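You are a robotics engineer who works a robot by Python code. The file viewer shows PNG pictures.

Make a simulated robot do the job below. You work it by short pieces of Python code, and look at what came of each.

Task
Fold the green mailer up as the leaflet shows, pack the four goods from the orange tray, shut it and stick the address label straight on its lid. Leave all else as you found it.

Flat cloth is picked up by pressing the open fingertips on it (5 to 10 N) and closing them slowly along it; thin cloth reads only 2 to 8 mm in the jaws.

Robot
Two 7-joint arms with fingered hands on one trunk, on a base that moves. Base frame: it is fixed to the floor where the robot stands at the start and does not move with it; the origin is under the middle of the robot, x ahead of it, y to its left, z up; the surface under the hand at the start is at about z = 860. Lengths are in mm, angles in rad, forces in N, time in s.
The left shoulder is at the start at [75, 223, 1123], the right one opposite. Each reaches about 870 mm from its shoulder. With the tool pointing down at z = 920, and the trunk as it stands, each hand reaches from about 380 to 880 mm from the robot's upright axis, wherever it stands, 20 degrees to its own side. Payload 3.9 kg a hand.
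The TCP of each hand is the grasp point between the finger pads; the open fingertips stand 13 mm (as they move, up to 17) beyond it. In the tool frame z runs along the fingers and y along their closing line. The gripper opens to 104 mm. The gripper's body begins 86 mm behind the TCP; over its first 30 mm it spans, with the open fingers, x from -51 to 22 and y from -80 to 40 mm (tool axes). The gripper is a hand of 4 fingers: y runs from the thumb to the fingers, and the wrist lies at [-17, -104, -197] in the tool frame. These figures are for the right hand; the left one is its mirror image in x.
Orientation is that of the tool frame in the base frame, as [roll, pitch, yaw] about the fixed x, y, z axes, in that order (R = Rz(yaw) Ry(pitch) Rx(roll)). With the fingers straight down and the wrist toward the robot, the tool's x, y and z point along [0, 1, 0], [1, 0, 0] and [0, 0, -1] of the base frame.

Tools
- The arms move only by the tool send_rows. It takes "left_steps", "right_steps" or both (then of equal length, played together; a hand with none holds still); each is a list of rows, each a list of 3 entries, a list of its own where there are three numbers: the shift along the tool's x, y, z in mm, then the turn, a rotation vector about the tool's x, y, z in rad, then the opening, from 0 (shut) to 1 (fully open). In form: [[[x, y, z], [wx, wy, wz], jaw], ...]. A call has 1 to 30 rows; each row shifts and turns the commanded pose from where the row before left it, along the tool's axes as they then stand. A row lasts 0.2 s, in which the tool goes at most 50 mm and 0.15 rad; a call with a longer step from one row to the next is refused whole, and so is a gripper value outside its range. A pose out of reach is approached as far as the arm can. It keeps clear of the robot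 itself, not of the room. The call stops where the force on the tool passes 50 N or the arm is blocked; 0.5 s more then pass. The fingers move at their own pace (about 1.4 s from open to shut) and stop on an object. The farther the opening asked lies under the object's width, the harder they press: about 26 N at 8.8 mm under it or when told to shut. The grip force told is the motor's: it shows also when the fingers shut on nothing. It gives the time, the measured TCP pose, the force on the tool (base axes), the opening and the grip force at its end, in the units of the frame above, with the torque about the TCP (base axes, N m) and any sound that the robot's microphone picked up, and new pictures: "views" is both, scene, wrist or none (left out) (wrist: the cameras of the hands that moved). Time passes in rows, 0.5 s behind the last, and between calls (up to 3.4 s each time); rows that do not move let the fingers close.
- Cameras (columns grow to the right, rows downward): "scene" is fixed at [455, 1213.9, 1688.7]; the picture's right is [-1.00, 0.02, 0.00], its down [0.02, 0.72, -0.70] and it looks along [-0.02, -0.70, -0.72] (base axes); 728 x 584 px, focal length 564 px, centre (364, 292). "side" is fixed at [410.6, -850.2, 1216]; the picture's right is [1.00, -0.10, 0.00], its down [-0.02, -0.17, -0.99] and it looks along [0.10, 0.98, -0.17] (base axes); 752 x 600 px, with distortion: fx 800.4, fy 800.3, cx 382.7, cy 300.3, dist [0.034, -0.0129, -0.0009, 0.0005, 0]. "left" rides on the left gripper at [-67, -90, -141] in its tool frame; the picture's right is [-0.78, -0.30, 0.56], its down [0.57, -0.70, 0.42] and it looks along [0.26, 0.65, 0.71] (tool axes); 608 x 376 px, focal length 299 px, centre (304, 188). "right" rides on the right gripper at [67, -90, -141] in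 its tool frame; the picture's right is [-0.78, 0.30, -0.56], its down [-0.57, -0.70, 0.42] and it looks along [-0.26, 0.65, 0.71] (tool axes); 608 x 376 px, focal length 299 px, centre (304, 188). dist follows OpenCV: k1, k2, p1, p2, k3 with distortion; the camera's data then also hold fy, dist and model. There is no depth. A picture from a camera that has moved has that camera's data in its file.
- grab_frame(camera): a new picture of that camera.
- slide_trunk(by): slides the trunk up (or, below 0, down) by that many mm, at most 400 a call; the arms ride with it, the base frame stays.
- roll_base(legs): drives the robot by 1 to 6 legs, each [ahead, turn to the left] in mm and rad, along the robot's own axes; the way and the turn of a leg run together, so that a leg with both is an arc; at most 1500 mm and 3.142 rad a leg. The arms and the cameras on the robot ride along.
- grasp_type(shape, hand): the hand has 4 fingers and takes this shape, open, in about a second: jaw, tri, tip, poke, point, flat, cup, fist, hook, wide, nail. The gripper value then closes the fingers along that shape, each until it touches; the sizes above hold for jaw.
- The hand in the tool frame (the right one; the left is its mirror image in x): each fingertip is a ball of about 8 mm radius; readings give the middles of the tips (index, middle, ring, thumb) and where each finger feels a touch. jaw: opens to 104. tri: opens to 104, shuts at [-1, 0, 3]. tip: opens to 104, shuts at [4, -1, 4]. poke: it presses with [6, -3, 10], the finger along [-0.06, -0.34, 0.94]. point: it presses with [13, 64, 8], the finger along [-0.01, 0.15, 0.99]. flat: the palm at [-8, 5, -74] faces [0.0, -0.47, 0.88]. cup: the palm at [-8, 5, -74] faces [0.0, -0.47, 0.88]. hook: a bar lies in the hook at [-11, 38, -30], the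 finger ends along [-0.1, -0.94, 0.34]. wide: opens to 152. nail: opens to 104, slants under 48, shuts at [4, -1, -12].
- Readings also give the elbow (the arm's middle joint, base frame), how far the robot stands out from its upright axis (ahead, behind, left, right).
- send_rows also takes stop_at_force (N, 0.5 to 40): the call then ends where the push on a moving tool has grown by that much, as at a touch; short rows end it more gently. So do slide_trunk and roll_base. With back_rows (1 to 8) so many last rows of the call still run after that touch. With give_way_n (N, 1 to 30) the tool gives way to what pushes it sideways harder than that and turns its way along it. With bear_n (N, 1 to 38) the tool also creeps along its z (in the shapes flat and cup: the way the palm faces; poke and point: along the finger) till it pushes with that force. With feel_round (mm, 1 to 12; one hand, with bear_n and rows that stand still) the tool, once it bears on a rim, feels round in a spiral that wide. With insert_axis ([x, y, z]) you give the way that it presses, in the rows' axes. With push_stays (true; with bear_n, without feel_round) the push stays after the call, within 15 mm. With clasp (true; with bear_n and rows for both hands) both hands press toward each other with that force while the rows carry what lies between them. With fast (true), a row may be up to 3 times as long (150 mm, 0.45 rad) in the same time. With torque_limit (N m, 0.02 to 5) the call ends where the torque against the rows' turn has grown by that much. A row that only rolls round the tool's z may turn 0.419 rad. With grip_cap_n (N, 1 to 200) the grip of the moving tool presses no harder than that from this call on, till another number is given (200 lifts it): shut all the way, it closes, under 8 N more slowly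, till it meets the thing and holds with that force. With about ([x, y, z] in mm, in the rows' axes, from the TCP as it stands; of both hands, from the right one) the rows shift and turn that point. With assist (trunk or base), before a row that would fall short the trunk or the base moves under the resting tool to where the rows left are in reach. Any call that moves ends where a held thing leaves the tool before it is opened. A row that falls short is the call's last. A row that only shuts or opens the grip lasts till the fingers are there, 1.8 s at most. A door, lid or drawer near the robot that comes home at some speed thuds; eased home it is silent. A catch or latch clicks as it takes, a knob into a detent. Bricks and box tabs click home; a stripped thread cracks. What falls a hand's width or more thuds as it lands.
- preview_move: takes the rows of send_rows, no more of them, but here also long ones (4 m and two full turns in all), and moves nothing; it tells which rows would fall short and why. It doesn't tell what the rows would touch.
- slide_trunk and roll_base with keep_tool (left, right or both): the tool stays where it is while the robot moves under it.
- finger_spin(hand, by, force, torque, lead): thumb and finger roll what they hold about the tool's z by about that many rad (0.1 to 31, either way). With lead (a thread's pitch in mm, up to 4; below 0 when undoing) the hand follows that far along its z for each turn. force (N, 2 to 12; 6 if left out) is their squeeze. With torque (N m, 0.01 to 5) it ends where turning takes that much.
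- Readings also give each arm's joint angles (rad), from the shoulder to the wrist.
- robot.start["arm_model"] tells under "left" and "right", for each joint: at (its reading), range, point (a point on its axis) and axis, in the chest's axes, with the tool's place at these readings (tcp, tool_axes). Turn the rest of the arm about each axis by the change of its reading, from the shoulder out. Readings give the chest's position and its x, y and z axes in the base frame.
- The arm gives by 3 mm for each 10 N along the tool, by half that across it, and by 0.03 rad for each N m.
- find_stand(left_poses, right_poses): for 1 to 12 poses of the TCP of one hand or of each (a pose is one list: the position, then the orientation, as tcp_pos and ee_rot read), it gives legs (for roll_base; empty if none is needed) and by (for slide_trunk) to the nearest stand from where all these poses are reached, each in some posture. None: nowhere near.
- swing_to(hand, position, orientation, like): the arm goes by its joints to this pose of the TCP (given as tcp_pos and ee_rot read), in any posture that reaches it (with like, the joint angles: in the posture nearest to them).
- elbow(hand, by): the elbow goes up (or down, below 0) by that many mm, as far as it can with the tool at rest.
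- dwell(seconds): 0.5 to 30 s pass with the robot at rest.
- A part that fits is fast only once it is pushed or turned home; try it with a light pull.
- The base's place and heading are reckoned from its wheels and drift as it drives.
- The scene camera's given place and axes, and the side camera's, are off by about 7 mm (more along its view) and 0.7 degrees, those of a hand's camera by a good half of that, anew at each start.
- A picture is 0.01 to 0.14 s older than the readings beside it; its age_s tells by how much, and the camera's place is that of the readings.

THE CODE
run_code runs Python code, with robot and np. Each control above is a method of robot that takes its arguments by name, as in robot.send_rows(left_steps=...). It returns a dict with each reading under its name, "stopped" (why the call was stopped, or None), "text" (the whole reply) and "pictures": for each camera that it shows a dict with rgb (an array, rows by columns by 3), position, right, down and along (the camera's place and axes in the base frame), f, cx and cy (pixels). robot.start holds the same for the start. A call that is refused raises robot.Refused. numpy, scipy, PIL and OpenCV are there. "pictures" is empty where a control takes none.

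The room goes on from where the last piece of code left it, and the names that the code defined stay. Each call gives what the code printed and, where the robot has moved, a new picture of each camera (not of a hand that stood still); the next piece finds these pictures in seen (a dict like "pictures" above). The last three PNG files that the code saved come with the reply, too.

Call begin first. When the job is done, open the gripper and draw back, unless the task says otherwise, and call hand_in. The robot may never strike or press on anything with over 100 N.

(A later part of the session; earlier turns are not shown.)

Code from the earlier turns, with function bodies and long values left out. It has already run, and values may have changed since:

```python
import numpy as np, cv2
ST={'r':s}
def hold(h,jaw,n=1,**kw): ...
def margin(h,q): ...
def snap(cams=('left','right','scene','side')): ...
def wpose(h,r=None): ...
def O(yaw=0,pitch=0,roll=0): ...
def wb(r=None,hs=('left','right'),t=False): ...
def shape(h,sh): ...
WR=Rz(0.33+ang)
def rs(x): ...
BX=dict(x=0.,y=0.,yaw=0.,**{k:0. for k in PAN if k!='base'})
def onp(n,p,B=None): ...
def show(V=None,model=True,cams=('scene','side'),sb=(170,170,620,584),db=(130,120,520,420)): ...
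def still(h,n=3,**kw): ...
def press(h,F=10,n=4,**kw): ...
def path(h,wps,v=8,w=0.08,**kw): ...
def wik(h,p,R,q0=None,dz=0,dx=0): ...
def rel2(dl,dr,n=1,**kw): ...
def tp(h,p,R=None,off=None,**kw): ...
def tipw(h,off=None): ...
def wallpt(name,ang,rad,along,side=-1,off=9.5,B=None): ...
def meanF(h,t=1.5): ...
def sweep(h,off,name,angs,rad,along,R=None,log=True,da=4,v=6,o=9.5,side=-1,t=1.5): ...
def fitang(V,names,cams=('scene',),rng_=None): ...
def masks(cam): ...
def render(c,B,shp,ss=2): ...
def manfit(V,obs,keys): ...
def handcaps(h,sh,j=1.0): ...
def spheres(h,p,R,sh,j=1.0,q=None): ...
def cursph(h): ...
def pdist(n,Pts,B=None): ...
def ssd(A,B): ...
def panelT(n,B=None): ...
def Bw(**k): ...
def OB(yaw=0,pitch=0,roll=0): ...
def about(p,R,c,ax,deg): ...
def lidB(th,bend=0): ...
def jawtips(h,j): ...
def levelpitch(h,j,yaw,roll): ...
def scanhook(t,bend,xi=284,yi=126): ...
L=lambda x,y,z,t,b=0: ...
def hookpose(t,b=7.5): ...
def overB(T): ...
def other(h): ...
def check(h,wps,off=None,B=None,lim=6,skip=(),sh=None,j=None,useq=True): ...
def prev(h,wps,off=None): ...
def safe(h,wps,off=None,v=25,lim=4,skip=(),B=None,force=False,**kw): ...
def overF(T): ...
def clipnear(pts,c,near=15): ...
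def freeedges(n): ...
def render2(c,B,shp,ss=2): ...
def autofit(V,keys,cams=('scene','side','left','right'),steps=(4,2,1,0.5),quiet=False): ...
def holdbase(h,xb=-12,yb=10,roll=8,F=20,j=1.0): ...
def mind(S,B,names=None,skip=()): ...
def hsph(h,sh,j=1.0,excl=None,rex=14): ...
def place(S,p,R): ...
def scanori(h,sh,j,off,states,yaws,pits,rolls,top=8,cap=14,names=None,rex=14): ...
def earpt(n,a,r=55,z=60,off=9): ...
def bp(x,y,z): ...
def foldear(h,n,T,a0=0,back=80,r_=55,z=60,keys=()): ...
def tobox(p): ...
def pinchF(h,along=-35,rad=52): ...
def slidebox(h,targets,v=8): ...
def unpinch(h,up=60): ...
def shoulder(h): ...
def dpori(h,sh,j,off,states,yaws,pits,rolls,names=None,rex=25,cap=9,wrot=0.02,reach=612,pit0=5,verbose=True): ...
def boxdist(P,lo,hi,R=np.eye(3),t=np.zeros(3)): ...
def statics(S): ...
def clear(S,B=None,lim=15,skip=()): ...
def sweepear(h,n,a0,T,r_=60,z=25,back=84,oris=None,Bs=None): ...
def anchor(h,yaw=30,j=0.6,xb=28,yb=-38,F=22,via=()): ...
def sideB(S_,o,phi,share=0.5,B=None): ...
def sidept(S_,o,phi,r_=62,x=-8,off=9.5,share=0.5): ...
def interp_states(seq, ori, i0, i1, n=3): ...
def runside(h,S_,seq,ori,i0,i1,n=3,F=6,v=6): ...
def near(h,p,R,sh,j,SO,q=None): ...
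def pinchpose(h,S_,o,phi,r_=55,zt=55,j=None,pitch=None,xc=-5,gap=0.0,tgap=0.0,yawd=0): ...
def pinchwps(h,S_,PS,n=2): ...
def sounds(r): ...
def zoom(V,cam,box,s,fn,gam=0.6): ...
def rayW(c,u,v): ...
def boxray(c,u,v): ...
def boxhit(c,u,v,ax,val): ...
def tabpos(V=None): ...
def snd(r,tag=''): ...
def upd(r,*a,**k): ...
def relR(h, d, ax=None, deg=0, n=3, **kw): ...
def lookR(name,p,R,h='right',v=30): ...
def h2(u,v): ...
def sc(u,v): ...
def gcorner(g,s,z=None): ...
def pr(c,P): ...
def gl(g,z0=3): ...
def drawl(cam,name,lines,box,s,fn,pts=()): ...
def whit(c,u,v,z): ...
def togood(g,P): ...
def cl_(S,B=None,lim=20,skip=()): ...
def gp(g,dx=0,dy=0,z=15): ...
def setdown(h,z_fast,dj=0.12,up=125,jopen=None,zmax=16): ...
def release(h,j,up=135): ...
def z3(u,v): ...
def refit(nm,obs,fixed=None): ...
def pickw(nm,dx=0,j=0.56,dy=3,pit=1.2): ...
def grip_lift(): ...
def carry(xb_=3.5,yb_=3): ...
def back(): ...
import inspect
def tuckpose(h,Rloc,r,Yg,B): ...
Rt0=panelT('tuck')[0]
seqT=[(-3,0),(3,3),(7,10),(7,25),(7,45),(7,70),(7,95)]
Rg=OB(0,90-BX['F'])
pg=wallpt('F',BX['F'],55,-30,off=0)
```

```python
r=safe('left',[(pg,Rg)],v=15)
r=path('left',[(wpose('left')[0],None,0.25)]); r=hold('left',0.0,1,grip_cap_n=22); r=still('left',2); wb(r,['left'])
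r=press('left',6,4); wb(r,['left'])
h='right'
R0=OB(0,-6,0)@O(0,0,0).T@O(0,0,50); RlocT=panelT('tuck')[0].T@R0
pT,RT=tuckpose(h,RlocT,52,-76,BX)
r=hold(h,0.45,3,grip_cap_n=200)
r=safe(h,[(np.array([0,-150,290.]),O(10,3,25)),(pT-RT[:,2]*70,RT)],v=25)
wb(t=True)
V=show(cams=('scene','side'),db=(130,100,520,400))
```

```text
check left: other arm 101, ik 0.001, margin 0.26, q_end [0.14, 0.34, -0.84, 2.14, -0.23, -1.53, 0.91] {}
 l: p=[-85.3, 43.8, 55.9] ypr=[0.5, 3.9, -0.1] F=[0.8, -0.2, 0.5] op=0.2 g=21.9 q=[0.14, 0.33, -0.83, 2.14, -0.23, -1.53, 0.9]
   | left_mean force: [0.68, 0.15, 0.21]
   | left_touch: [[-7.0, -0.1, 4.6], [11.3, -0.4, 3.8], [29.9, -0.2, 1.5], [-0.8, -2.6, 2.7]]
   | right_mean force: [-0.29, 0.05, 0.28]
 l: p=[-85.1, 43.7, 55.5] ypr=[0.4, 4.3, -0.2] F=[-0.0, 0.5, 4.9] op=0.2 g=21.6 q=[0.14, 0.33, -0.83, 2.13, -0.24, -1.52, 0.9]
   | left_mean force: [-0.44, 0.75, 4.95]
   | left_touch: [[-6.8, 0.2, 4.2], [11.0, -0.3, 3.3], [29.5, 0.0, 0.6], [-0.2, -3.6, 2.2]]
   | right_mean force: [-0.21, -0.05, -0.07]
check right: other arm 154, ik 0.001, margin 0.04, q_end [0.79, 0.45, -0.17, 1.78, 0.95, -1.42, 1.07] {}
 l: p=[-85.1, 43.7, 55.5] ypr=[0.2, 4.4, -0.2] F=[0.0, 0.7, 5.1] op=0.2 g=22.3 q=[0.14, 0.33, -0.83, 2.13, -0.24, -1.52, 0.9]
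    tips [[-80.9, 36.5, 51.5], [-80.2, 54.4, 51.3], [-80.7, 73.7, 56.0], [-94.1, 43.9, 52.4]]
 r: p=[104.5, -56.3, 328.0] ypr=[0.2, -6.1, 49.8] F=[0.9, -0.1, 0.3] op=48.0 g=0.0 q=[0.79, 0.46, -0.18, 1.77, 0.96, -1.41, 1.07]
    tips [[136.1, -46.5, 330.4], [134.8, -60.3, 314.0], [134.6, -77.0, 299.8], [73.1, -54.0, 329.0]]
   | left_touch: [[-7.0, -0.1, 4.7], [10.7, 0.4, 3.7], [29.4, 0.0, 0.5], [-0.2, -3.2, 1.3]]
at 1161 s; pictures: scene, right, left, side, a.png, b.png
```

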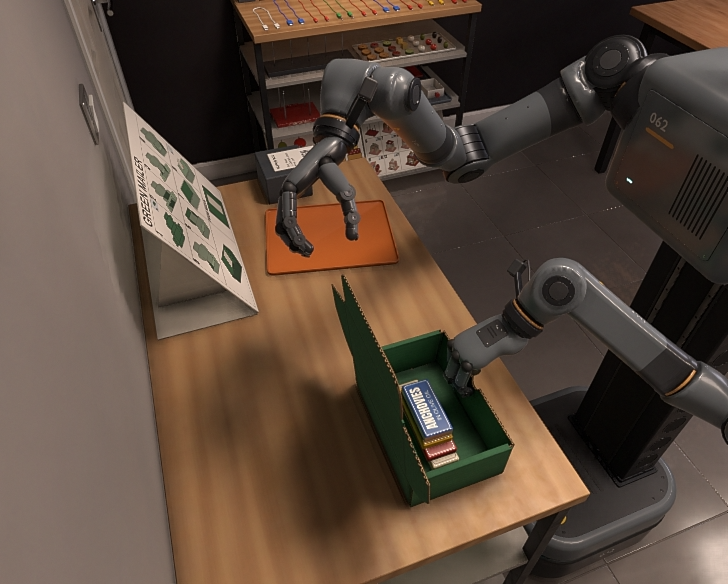

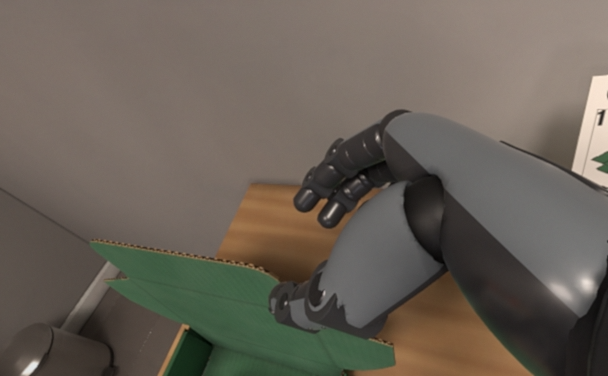

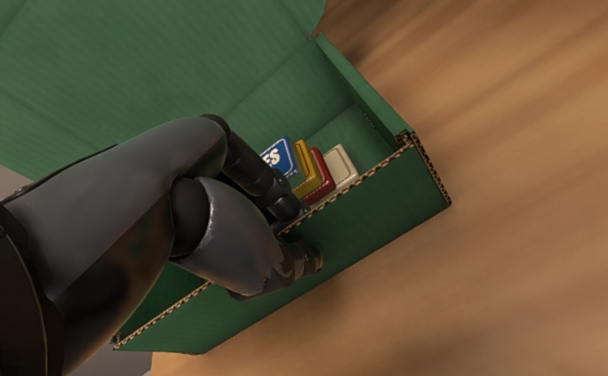

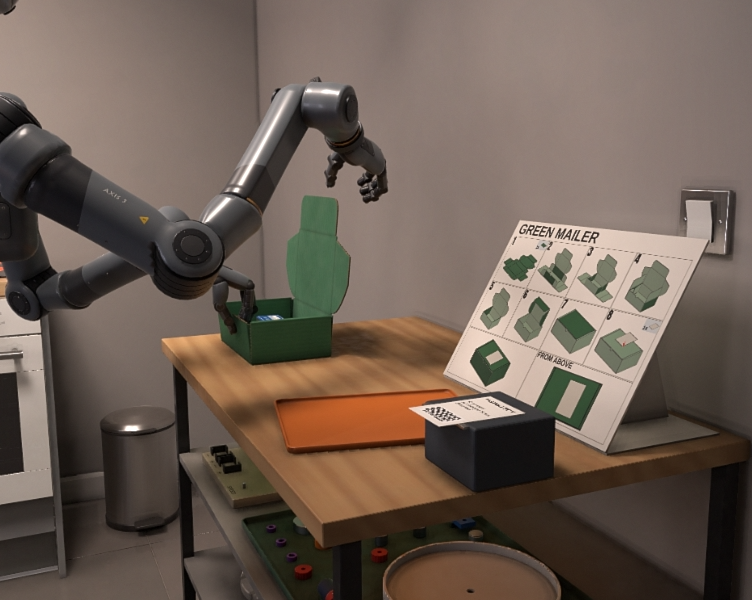

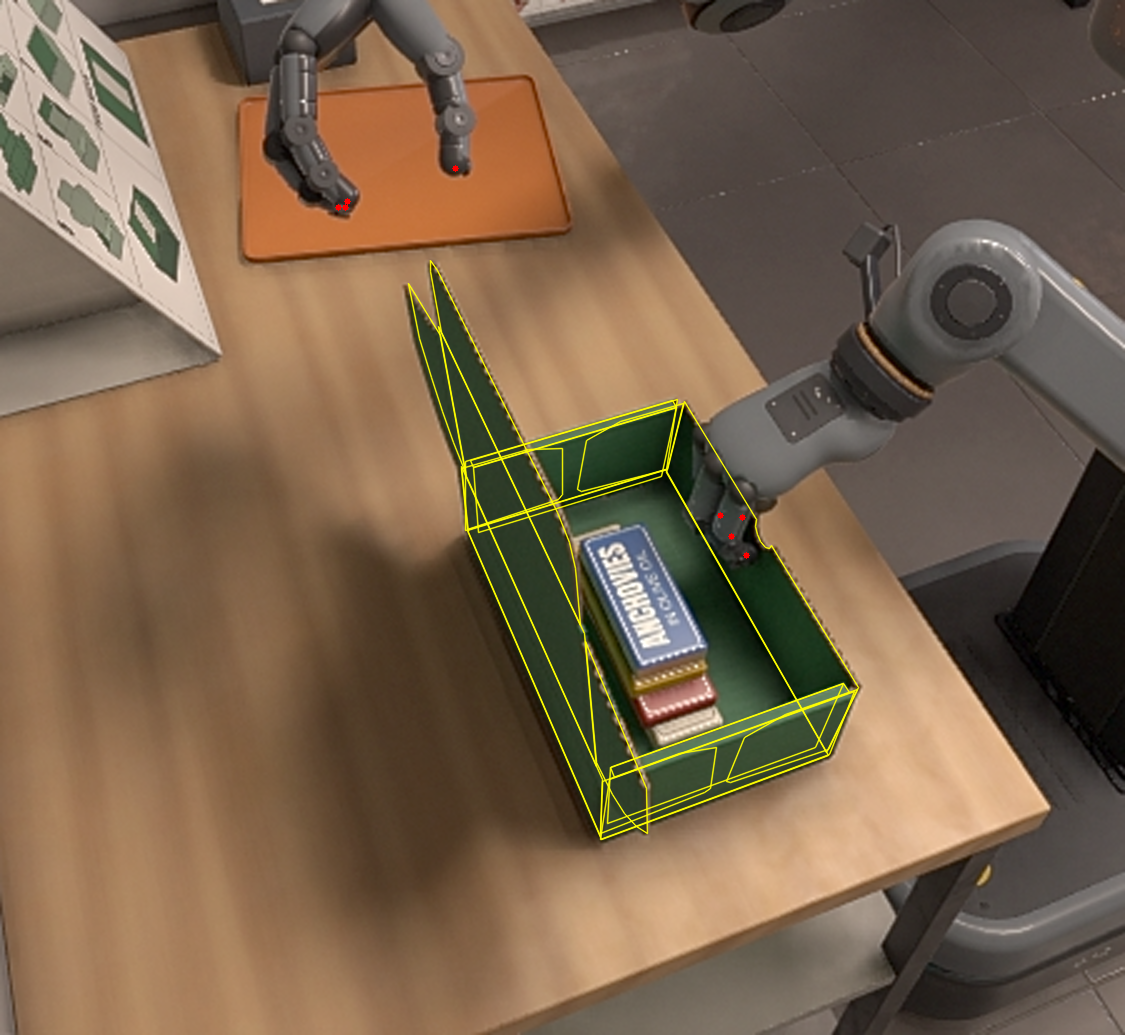

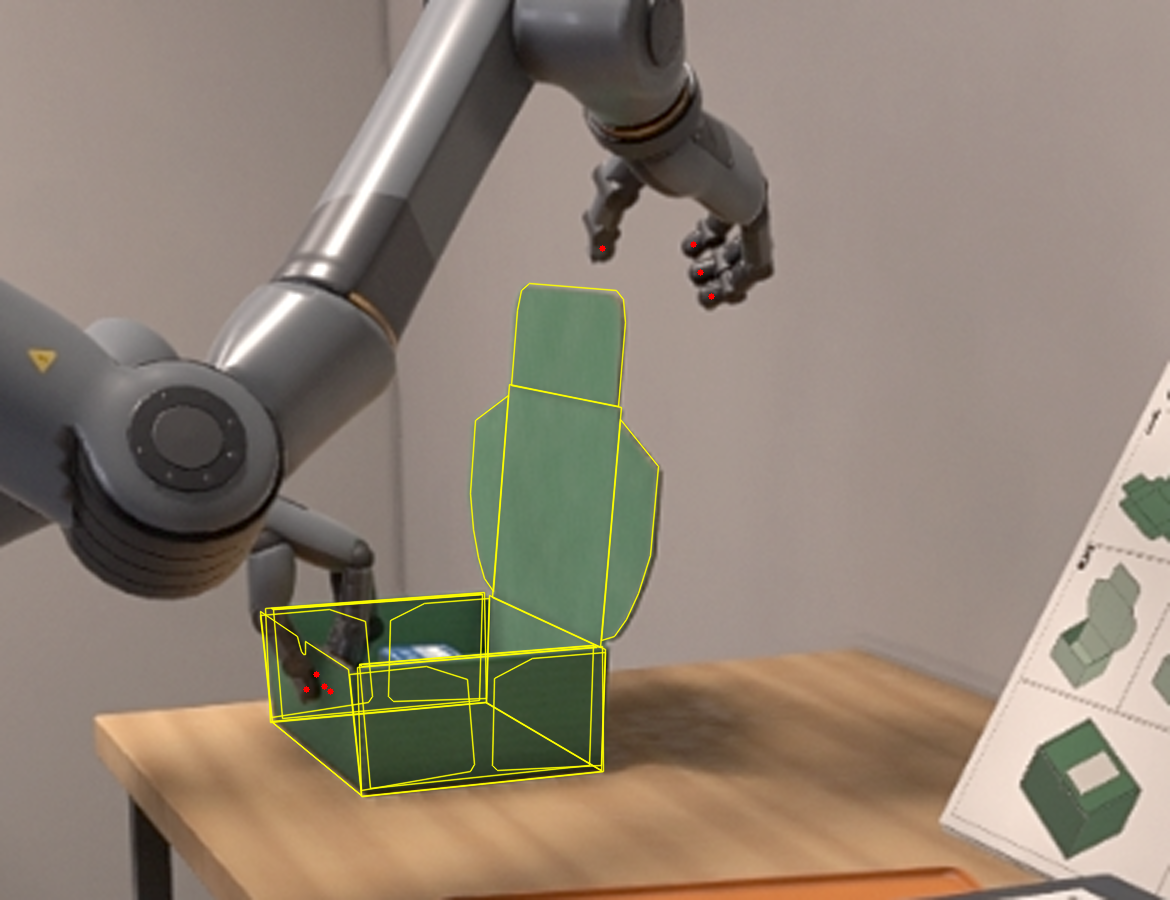

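```python
r=safe(h,[(pT,RT)],v=15,skip=('tuck',))
r=path(h,[(wpose(h)[0],None,0.2)]); r=hold(h,0.0,1); r=still(h,2); wb(r,[h],t=True)
def tuckarc(states,r_=52,Yg=-76):
    return [tuckpose('right',RlocT,r_,Yg,Bw(B=b,lid=l,tuck=t)) for b,l,t in states]
wps=tuckarc([(88.5,-2,4),(90,-1,9),(90,1,16),(90,3,25)])
check(h,wps,skip=('tuck','lid'))
for wp in wps:
    r=path(h,[wp],v=5,w=0.05); wb(r)
BX.update(B=90,lid=3,tuck=25)
V=show(cams=('scene','side'),db=(130,100,520,400))
```

```text
check right: other arm 170, ik 0.001, margin 0.61, q_end [0.74, 0.37, -0.3, 1.78, 0.83, -1.32, 1.12] {}
 r: p=[96.3, -1.1, 283.5] ypr=[-0.0, -5.9, 49.8] F=[0.0, 0.1, -0.4] op=0.0 g=25.8 q=[0.73, 0.37, -0.3, 1.79, 0.82, -1.32, 1.12]
    tips [[101.4, 6.3, 285.4], [99.6, -5.6, 272.1], [98.7, -20.5, 260.9], [88.6, 0.3, 282.9]]
   | left_mean force: [-0.6, 0.73, 5.48]
   | left_touch: [[-6.9, -0.3, 4.4], [10.1, -1.0, 4.1], [29.9, 0.1, 1.5], [-0.5, -2.8, 1.4]]
   | right_mean force: [0.37, 0.41, -0.14]
   | right_touch: [[7.1, 0.1, 3.8], [-11.3, -0.2, 3.6], [-29.8, 0.2, -0.3], [0.4, -3.3, 1.7]]
check right: other arm 121, ik 0.000, margin 0.36, q_end [0.33, 0.38, -0.4, 2.15, 0.42, -0.82, 0.91] {}
 l: p=[-84.9, 43.8, 55.4] ypr=[0.2, 4.3, -0.2] F=[-0.2, 1.0, 5.2] op=0.2 g=21.6 q=[0.14, 0.33, -0.83, 2.13, -0.24, -1.52, 0.9]
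 r: p=[82.2, -3.0, 286.7] ypr=[0.1, 0.3, 50.0] F=[0.5, 1.7, -0.6] op=0.0 g=26.4 q=[0.65, 0.38, -0.31, 1.9, 0.75, -1.25, 1.1]
   | left_touch: [[-7.0, -0.5, 3.9], [10.5, -0.2, 4.1], [29.5, 0.0, 0.9], [0.3, -3.2, 3.0]]
   | right_touch: [[7.0, 0.2, 4.1], [-11.1, -0.1, 4.2], [-30.0, -0.9, 0.1], [0.0, -3.4, 1.5]]
 l: p=[-84.9, 43.7, 55.5] ypr=[0.2, 4.3, -0.3] F=[2.2, -1.4, 4.6] op=0.2 g=22.1 q=[0.14, 0.33, -0.83, 2.13, -0.24, -1.52, 0.9]
 r: p=[67.0, -2.7, 284.9] ypr=[0.5, 8.1, 50.1] F=[0.1, 2.0, 3.2] op=0.0 g=26.0 q=[0.55, 0.39, -0.33, 2.0, 0.67, -1.15, 1.05]
   | left_touch: [[-6.6, -0.3, 4.6], [11.4, 0.0, 4.5], [29.9, -0.1, 1.3], [0.0, -3.0, 2.1]]
   | right_touch: [[8.6, 1.1, 4.0], [-10.4, -0.8, 3.1], [-28.9, -1.9, 0.3], [-0.2, -2.4, 1.6]]
 l: p=[-84.9, 43.7, 55.4] ypr=[0.3, 4.4, -0.3] F=[0.6, -0.3, 7.0] op=0.2 g=22.0 q=[0.14, 0.33, -0.83, 2.13, -0.24, -1.52, 0.9]
 r: p=[53.5, -3.3, 282.5] ypr=[0.1, 17.0, 49.9] F=[-0.1, 1.4, 3.2] op=0.0 g=26.5 q=[0.45, 0.38, -0.36, 2.09, 0.55, -1.02, 1.0]
   | left_touch: [[-7.3, -0.3, 3.8], [11.2, -0.1, 4.5], [29.9, -0.3, 1.4], [-0.2, -3.7, 2.0]]
   | right_touch: [[8.2, 0.8, 3.7], [-10.5, -1.2, 3.0], [-28.9, -3.0, -0.7], [-0.2, -2.2, 2.3]]
 l: p=[-84.9, 43.6, 55.4] ypr=[0.4, 4.4, -0.2] F=[0.1, 0.5, 6.4] op=0.2 g=22.5 q=[0.14, 0.33, -0.83, 2.13, -0.24, -1.52, 0.9]
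 r: p=[38.1, -2.3, 279.8] ypr=[0.0, 27.8, 50.3] F=[-0.0, -0.1, 4.1] op=0.0 g=26.2 q=[0.33, 0.37, -0.4, 2.15, 0.43, -0.83, 0.91]
   | left_touch: [[-7.2, 0.6, 4.5], [11.3, 0.3, 4.3], [30.7, -0.8, 1.0], [0.1, -3.2, 2.0]]
   | right_touch: [[8.0, 1.2, 3.9], [-9.8, -1.0, 2.8], [-27.5, -4.1, -1.2], [0.0, -2.5, 3.2]]
at 1170 s; pictures: scene, right, side, a.png, b.png
```

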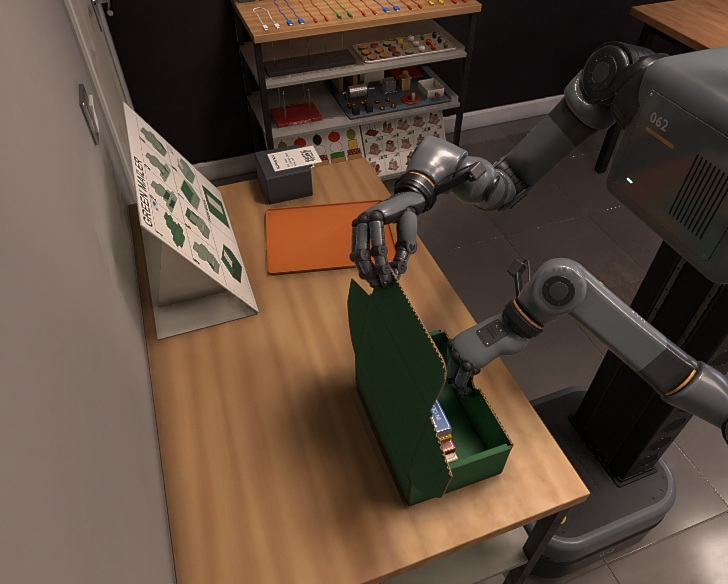

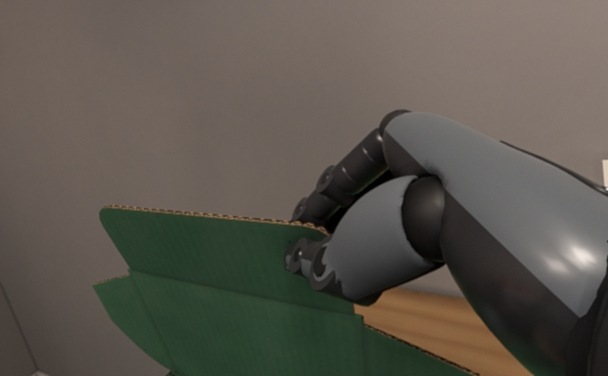

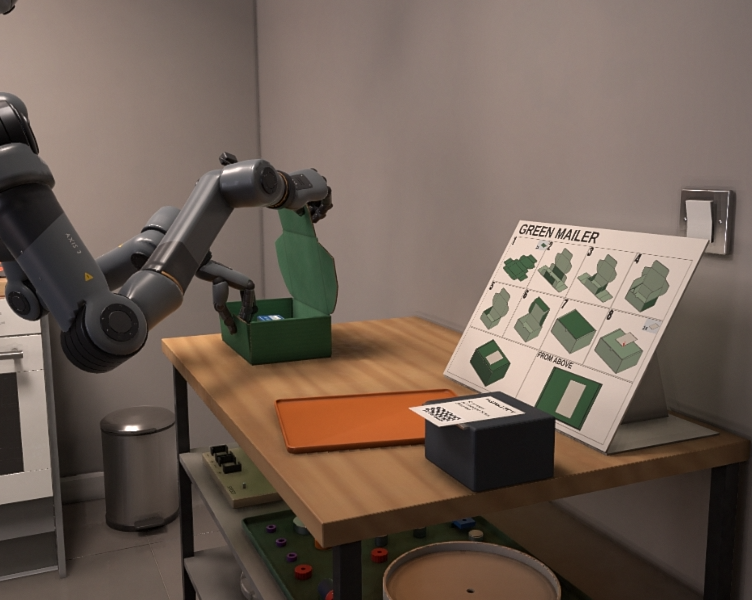

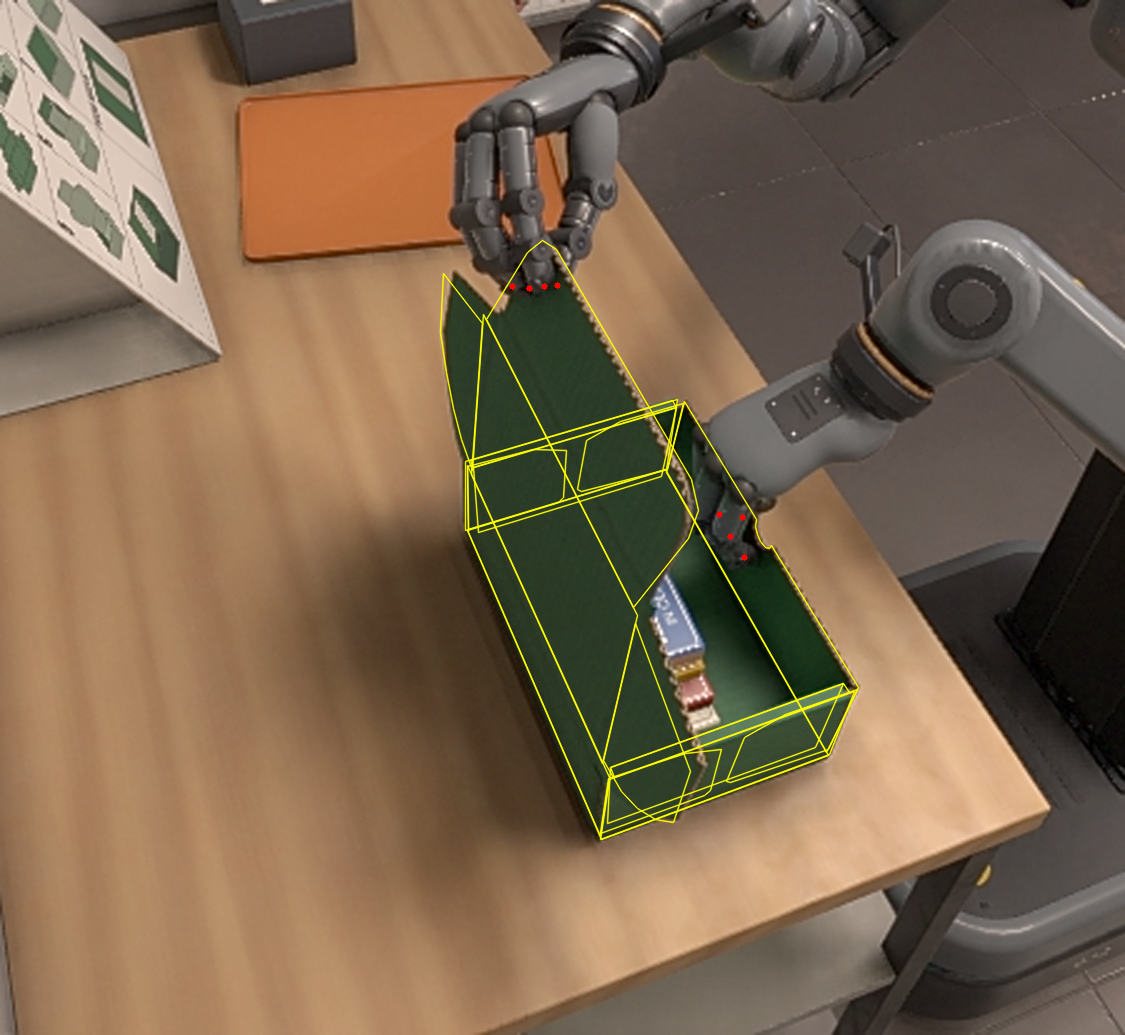

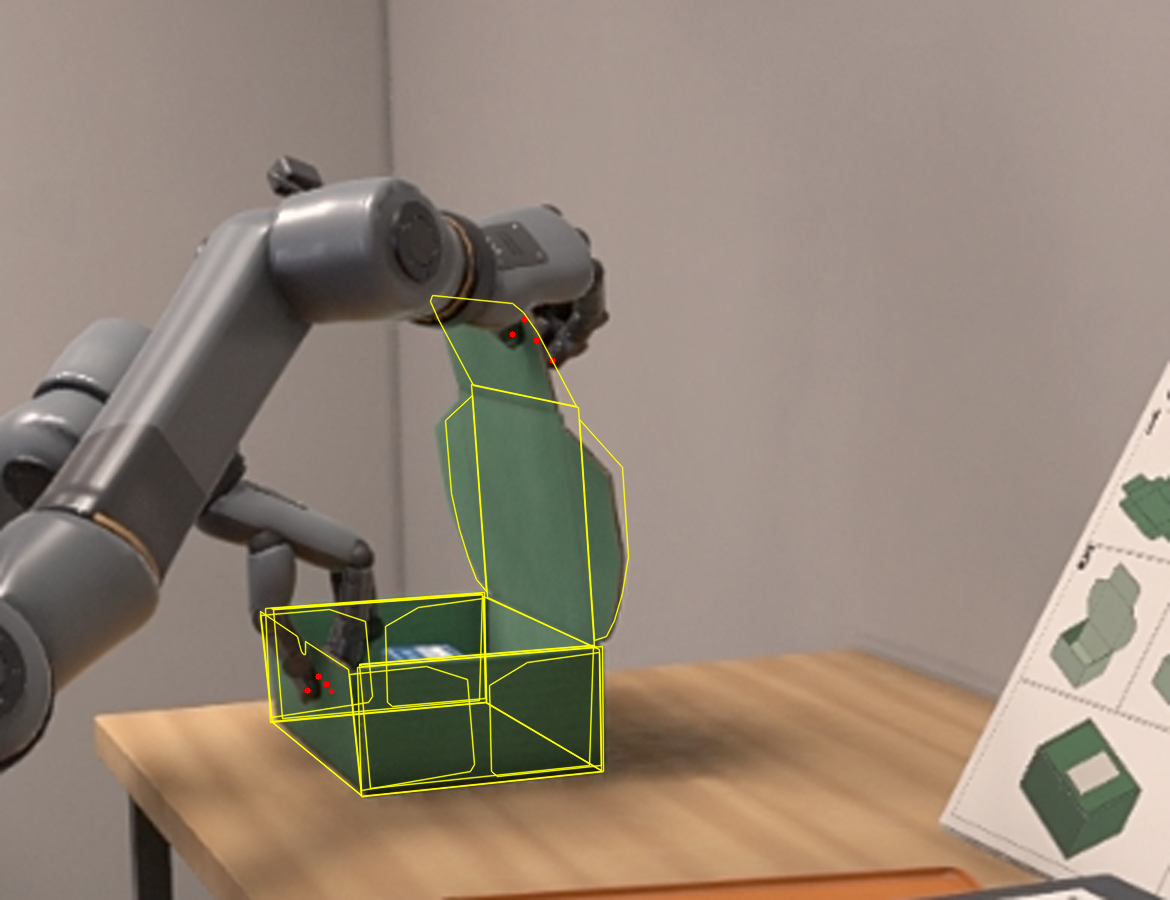

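```python
autofit(V,['B','lid','tuck'],cams=('scene','side','right'))
wps=tuckarc([(90,3,t) for t in (35,45,57,70)])
check(h,wps,skip=('tuck','lid'))
for wp in wps:
    r=path(h,[wp],v=5,w=0.06); wb(r,[h])
BX.update(B=90,lid=3,tuck=68)
V=snap(); autofit(V,['B','lid','tuck'],cams=('scene','side','right'))
V=show(V,cams=('scene','side'),db=(130,100,520,400))
```

```text
{'B': 92.0, 'lid': 3.0, 'tuck': 11.5} -30100
check right: other arm 17, ik 0.000, margin 0.35, q_end [0.09, 0.41, -0.55, 1.97, 0.21, 0.21, 0.46] {}
 r: p=[29.8, -2.8, 277.2] ypr=[0.1, 38.4, 50.1] F=[-2.0, -0.7, 10.4] op=0.0 g=26.3 q=[0.23, 0.37, -0.43, 2.17, 0.34, -0.62, 0.8]
   | left_touch: [[-6.8, -1.5, 3.3], [10.2, -0.2, 3.9], [29.5, -0.1, 1.6], [0.5, -3.1, 2.4]]
   | right_touch: [[9.8, 3.9, 4.8], [-9.8, -0.1, 2.7], [-27.7, -5.4, -1.6], [0.6, -1.2, 3.4]]
 r: p=[21.7, -3.2, 272.5] ypr=[-0.2, 48.4, 50.6] F=[-3.6, 0.8, 15.5] op=0.0 g=25.5 q=[0.15, 0.37, -0.46, 2.15, 0.29, -0.39, 0.69]
   | left_touch: [[-7.5, 0.5, 3.5], [10.6, 0.3, 4.7], [30.8, 0.2, 1.4], [0.4, -2.5, 2.5]]
   | right_touch: [[9.0, 5.3, 4.0], [-10.3, -0.3, 2.9], [-27.9, -3.7, -1.0], [1.1, -0.6, 3.6]]
 r: p=[18.5, -3.6, 255.9] ypr=[0.6, 60.7, 49.3] F=[-2.0, 0.0, 12.5] op=0.0 g=25.4 q=[0.1, 0.39, -0.51, 2.07, 0.25, -0.09, 0.56]
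   | left_touch: [[-6.8, -0.1, 4.2], [10.8, -0.5, 4.2], [29.2, 0.1, 0.4], [-0.5, -3.3, 2.0]]
   | right_touch: [[6.9, 2.3, 4.6], [-11.8, 2.3, 4.7], [-30.6, 1.0, 0.2], [1.7, -0.8, 2.1]]
 r: p=[11.5, -2.9, 245.7] ypr=[0.9, 72.8, 49.3] F=[-1.4, -1.7, 10.2] op=0.0 g=26.1 q=[0.09, 0.41, -0.56, 1.97, 0.22, 0.21, 0.45]
   | left_touch: [[-7.3, -0.1, 3.9], [10.8, -0.1, 4.4], [30.2, 0.4, 0.7], [0.4, -2.2, 2.6]]
   | right_touch: [[6.8, 2.2, 5.0], [-11.4, 1.2, 4.1], [-29.8, 1.2, 0.8], [1.1, -1.0, 2.0]]
{'B': 88.5, 'lid': 4.0, 'tuck': 72.5} -32541
at 1175 s; pictures: scene, right, side, a.png, b.png
```

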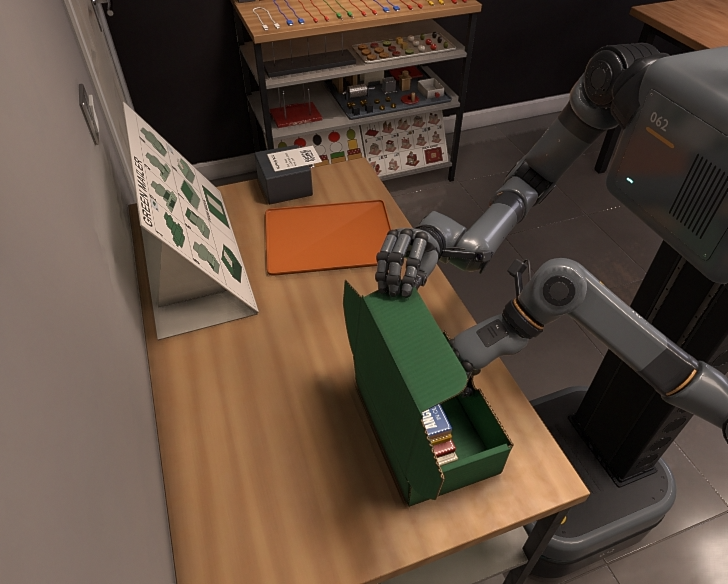

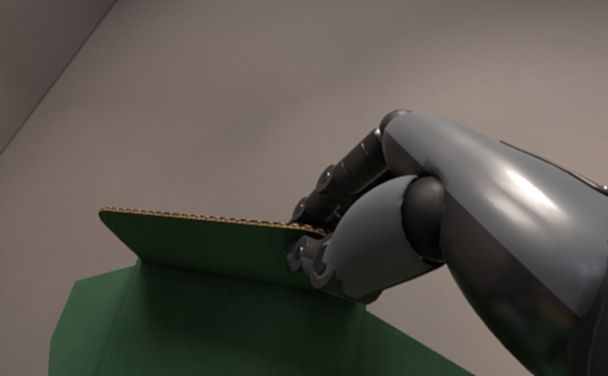

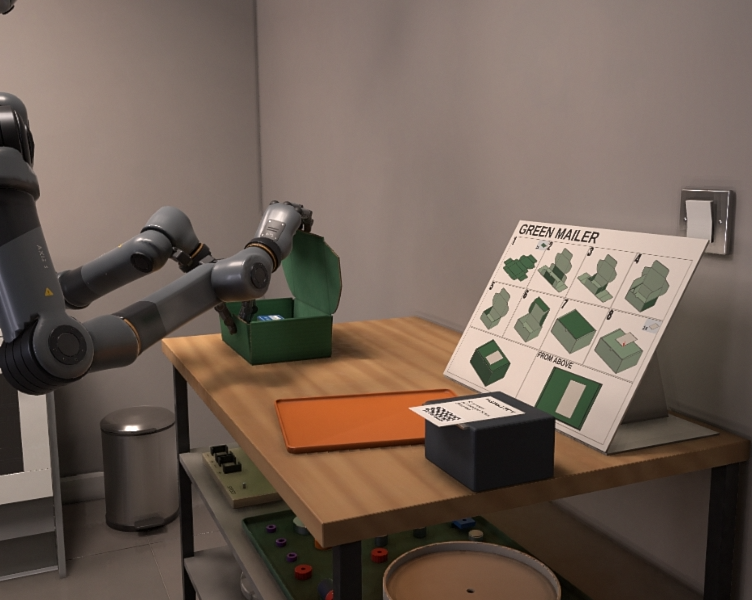

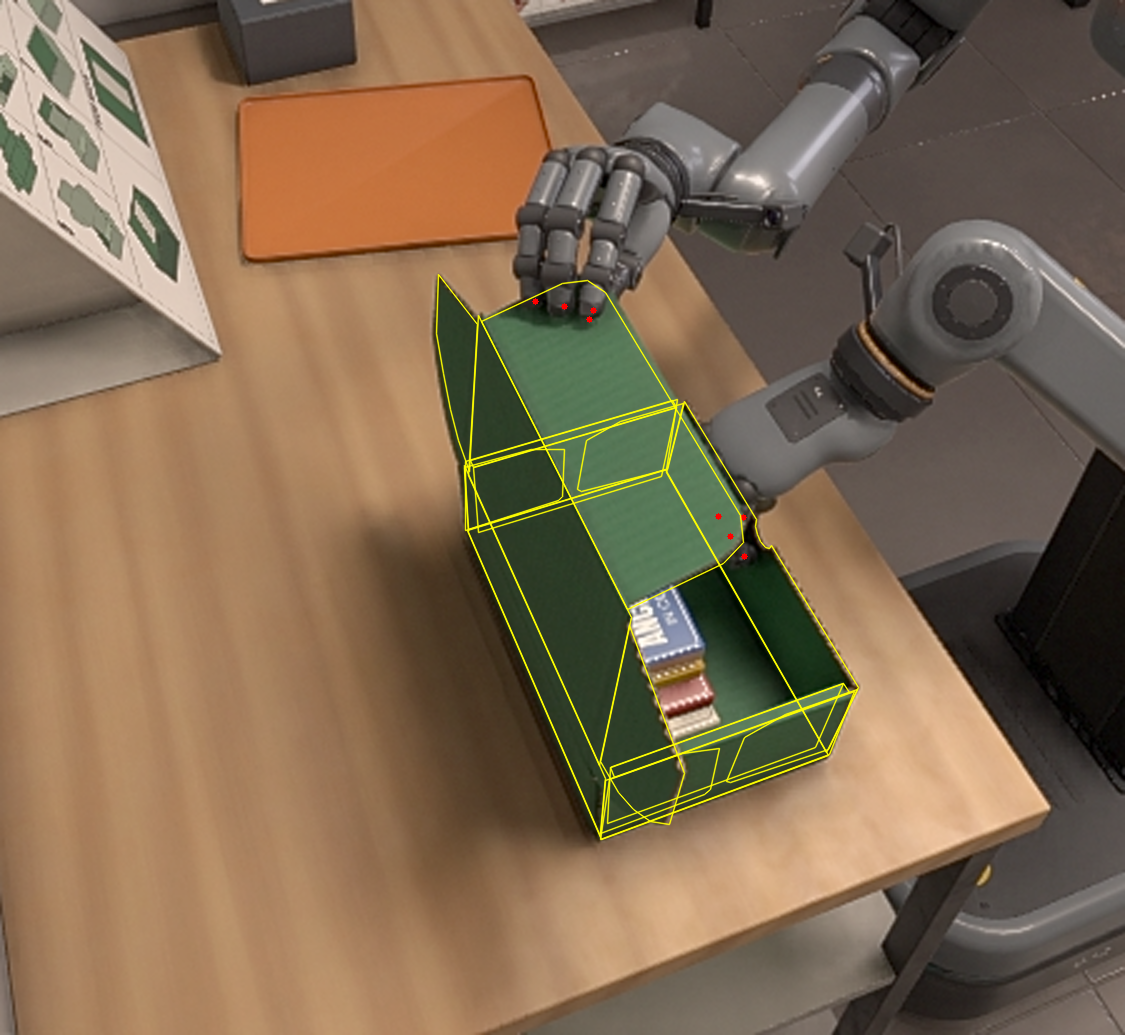

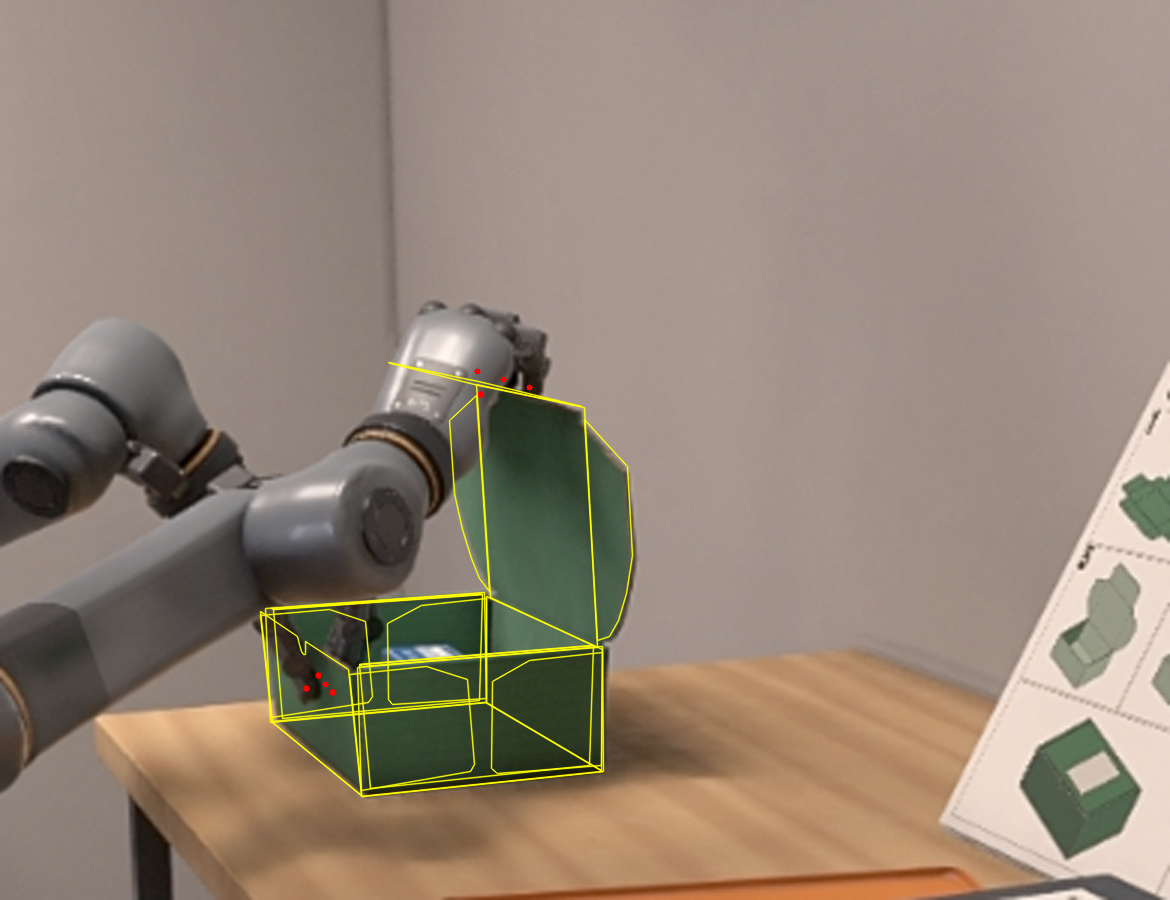

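```python
r=upd(robot.dwell(seconds=1.5)); print(r['text'])
F=WR.T@np.array(r['right_mean force']); Tq=WR.T@np.array(r['right_wrist_torque'])
p,R=wpose(h); c=onp('tuck',[307.5,-76,1.5]); hl=onp('lid',[155.5,-76,1.5])
print('F',F,'T',Tq,'about crease',Tq+np.cross((p-c)/1000,F),'about lid hinge',Tq+np.cross((p-hl)/1000,F))
SO=cursph('left')
for roll in (50,60,70,80):
  for t in (70,82,94):
    R0=OB(0,-6,0)@O(0,0,0).T@O(0,0,roll); Rl=Rt0.T@R0
    B=Bw(B=89,lid=3,tuck=t); p_,R_=tuckpose(h,Rl,52,-76,B); q,e=wik(h,p_,R_,np.array(r['right_joint angles']))
    print(roll,t,near(h,p_,R_,'jaw',0,SO,q),q,cl_(spheres(h,p_,R_,'jaw',0,q),B,20,skip=('tuck',)))
```

```text
t: 1176.2
left_tcp_pos: [292.6, 663.9, 915.4]
left_ee_rot: [3.064, 0.003, 1.893]
left_contact_force: [2.2, -0.5, 6.6]
left_mean force: [2.21, -0.1, 6.65]
left_still pressing with: 6
left_wrist_torque: [0.04, -0.04, -0.12]
left_opening: 0.2
left_grip_force: 21.8
left_shape: jaw
left_fingertips: [[-6.9, 5.0, 4.7], [11.3, 5.8, 3.2], [30.1, 6.2, 0.5], [0.9, -8.9, 1.7]]
left_touch: [[-6.3, 0.9, 4.0], [10.9, -0.4, 4.1], [30.0, 0.3, 1.7], [0.5, -2.8, 1.9]]
left_joint angles: [0.138, 0.332, -0.827, 2.131, -0.241, -1.515, 0.901]
left_elbow: [-107.9, 792.3, 971.7]
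right_tcp_pos: [398.8, 649.9, 1105.5]
right_ee_rot: [1.771, -0.226, 2.743]
right_contact_force: [-1.1, -1.7, 8.9]
right_mean force: [-0.6, -1.81, 9.4]
right_wrist_torque: [-0.01, -0.31, -0.02]
right_opening: 0.0
right_grip_force: 27.0
right_shape: jaw
right_fingertips: [[7.2, 6.8, 4.7], [-11.2, 6.4, 3.8], [-29.9, 5.3, 1.3], [0.6, -6.7, 2.4]]
right_touch: [[6.6, 2.1, 4.9], [-11.3, 2.6, 3.9], [-29.5, 1.1, 1.1], [1.4, -0.7, 2.3]]
right_joint angles: [0.091, 0.414, -0.557, 1.967, 0.22, 0.209, 0.454]
right_elbow: [83.9, 203.9, 975.3]
trunk travel left (down, up): [-698.0, 242.0]
robot x, y, heading: [-142.8, 471.8, 0.327]
stands out: [603.0, 235.0, 365.0, 398.0]
chest position: [-139.7, 469.0, 1246.0]
chest axes: [[0.9462, 0.3236, 0.0017], [-0.3236, 0.9462, 0.0005], [-0.0014, -0.001, 1.0]]
F [-1.14 -1.53  9.4 ] T [-0.11 -0.29 -0.02] about crease [-0.11  0.22  0.06] about lid hinge [0.12 0.11 0.07]
50 70 (np.float64(20.1), [-156.0, -73.0, 202.0, 20.0], [-193.0, -26.0, 198.0, 20.0]) [ 0.1   0.4  -0.55  1.96  0.23  0.19  0.46] {}
50 82 (np.float64(34.3), [-145.0, -73.0, 156.0, 20.0], [-188.0, -23.0, 191.0, 20.0]) [ 0.14  0.42 -0.6   1.82  0.19  0.48  0.37] {}
50 94 (np.float64(70.0), [-118.0, -70.0, 119.0, 20.0], [-188.0, -23.0, 191.0, 20.0]) [ 0.2   0.41 -0.64  1.64  0.16  0.76  0.28] {}
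60 70 (np.float64(48.3), [-142.0, -98.0, 198.0, 20.0], [-188.0, -23.0, 191.0, 20.0]) [ 0.23  0.58 -0.64  1.87  0.33  0.38  0.61] {'lid': 18}
60 82 (np.float64(60.6), [-123.0, -94.0, 159.0, 20.0], [-188.0, -23.0, 191.0, 20.0]) [ 0.27  0.57 -0.69  1.73  0.29  0.63  0.5 ] {'lid': 18}
60 94 (np.float64(85.5), [-6.0, -44.0, 196.0, 14.0], [-67.0, 38.0, 140.0, 17.0]) [ 0.34  0.53 -0.73  1.56  0.22  0.89  0.41] {'lid': 17}
70 70 (np.float64(75.9), [-117.0, -115.0, 195.0, 20.0], [-188.0, -23.0, 191.0, 20.0]) [ 0.38  0.7  -0.77  1.76  0.42  0.59  0.74] {'lid': 16}
70 82 (np.float64(87.9), [-105.0, -115.0, 157.0, 20.0], [-188.0, -23.0, 191.0, 20.0]) [ 0.42  0.66 -0.81  1.61  0.33  0.82  0.65] {'lid': 15}
70 94 (np.float64(92.7), [2.0, -47.0, 197.0, 14.0], [-67.0, 38.0, 140.0, 17.0]) [ 0.48  0.6  -0.85  1.44  0.25  1.04  0.55] {'lid': 15}
80 70 (np.float64(102.7), [-96.0, -133.0, 188.0, 20.0], [-188.0, -23.0, 191.0, 20.0]) [ 0.53  0.75 -0.91  1.61  0.44  0.81  0.89] {'lid': 14}
80 82 (np.float64(101.3), [15.0, -0.0, 229.0, 8.0], [-67.0, 38.0, 140.0, 17.0]) [ 0.57  0.69 -0.95  1.46  0.36  1.01  0.79] {'lid': 14}
80 94 (np.float64(95.1), [17.0, -0.0, 218.0, 8.0], [-67.0, 38.0, 140.0, 17.0]) [ 0.62  0.62 -0.96  1.28  0.26  1.21  0.69] {'lid': 14}
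at 1176 s; pictures: scene, side
```

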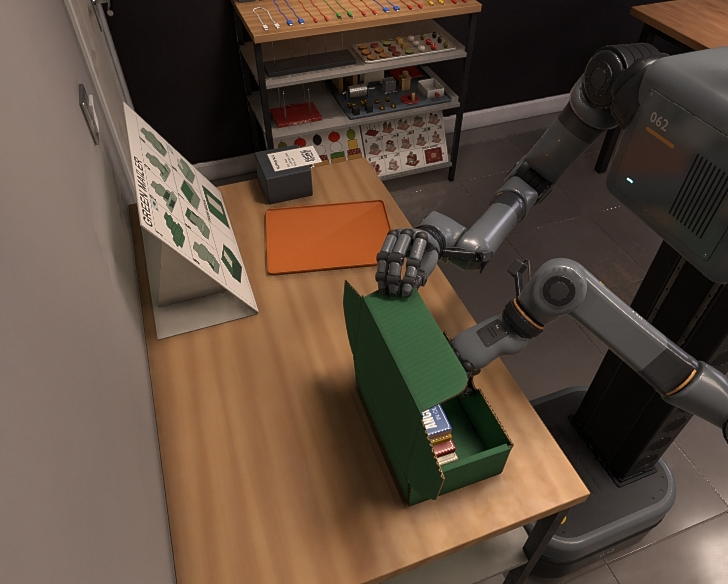

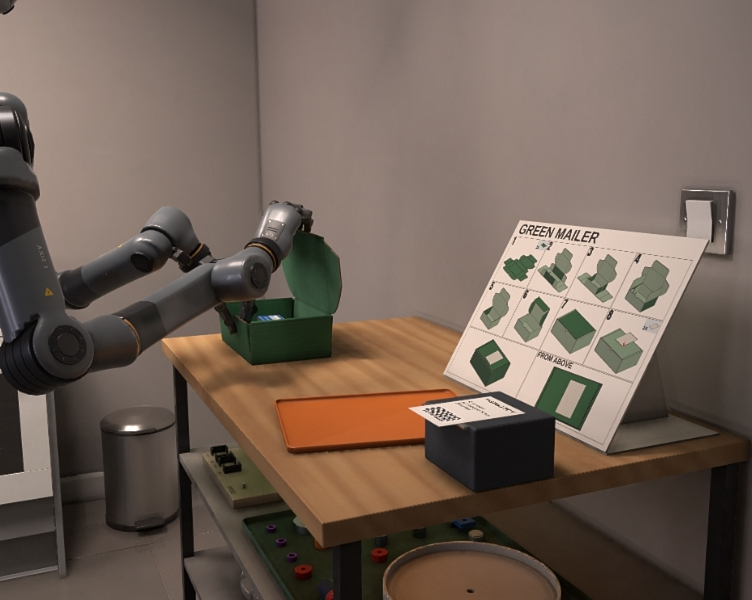

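```python
def tuckwp(t,lead=0,lid=3,b=89):
    p,_=tuckpose(h,RlocT,52,-76,Bw(B=b,lid=lid,tuck=t)); _,R=tuckpose(h,RlocT,52,-76,Bw(B=b,lid=lid,tuck=t+lead)); return p,R
for t in (80,91):
    r=path(h,[tuckwp(t,5)],v=5,w=0.06); wb(r,[h])
BX.update(tuck=92)
V=snap(); autofit(V,['B','lid','tuck'],cams=('scene','side','right'))
r=upd(robot.dwell(seconds=1.0))
F=WR.T@np.array(r['right_mean force']); Tq=WR.T@np.array(r['right_wrist_torque'])
p,R=wpose(h); c=onp('tuck',[307.5,-76,1.5]); print('crease',Tq+np.cross((p-c)/1000,F))
wps=[tuckwp(78,0,1,88),tuckwp(65,0,-1,87)]
check(h,wps,skip=('tuck','lid'))
r=path(h,wps,v=5,w=0.06); wb(r,[h])
r=hold(h,0.4,4); wb(r,[h])
BX.update(tuck=63,lid=-2,B=87)
V=snap(); autofit(V,['B','lid','tuck'],cams=('scene','side','right'))
V=show(V,cams=('scene','side'),db=(130,100,520,400))
```

```text
r: p=[16.2, -2.2, 236.5] ypr=[1.9, 86.4, 48.8] F=[-0.7, -1.2, 6.8] op=0.0 g=25.7 q=[0.16, 0.42, -0.6, 1.78, 0.18, 0.54, 0.36]
   | left_touch: [[-7.2, 0.4, 3.9], [10.9, 0.4, 4.2], [30.3, 0.3, 1.5], [0.4, -2.9, 1.6]]
   | right_touch: [[7.4, 3.1, 4.8], [-10.8, 1.1, 3.8], [-29.0, 0.0, -0.1], [1.1, -1.3, 2.1]]
 r: p=[14.3, -3.3, 227.1] ypr=[-178.9, 82.1, -131.3] F=[-0.9, -0.0, 5.6] op=0.0 g=26.1 q=[0.2, 0.4, -0.63, 1.63, 0.14, 0.8, 0.27]
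   | left_touch: [[-7.5, 0.4, 3.7], [11.2, -0.7, 4.1], [29.9, -0.7, 0.8], [-0.1, -4.1, 1.8]]
   | right_touch: [[8.4, 3.2, 5.1], [-11.3, 1.3, 3.1], [-29.1, -1.0, -0.1], [1.1, 0.0, 1.8]]
{'B': 88.5, 'lid': 2.5, 'tuck': 90.0} -30632
crease [-0.06  0.2   0.09]
check right: other arm 27, ik 0.000, margin 0.52, q_end [0.17, 0.39, -0.51, 1.99, 0.28, -0.06, 0.56] {}
 r: p=[38.9, -4.5, 258.2] ypr=[0.9, 61.1, 49.2] F=[0.1, -2.0, 4.9] op=0.0 g=25.7 q=[0.17, 0.4, -0.51, 2.0, 0.28, -0.06, 0.56]
   | left_touch: [[-7.8, -0.6, 3.6], [10.7, -0.1, 3.7], [29.4, -0.4, 1.3], [0.9, -3.4, 1.8]]
   | right_touch: [[7.7, 2.0, 5.5], [-10.7, 1.8, 3.7], [-30.1, -0.1, 0.6], [0.3, -1.2, 1.8]]
 r: p=[38.6, -5.4, 259.0] ypr=[1.1, 61.7, 49.2] F=[-0.6, 0.4, 0.5] op=40.4 g=0.1 q=[0.17, 0.41, -0.51, 2.0, 0.28, -0.06, 0.56]
   | left_mean force: [-0.27, -0.78, 6.37]
   | left_touch: [[-7.3, 0.4, 4.1], [11.0, -1.1, 3.8], [29.7, 0.2, 1.1], [0.0, -3.3, 2.3]]
   | right_mean force: [-0.04, 0.1, 0.52]
{'B': 85.5, 'lid': 1.0, 'tuck': 64.0} -30143
at 1186 s; pictures: scene, right, side, a.png, b.png
```

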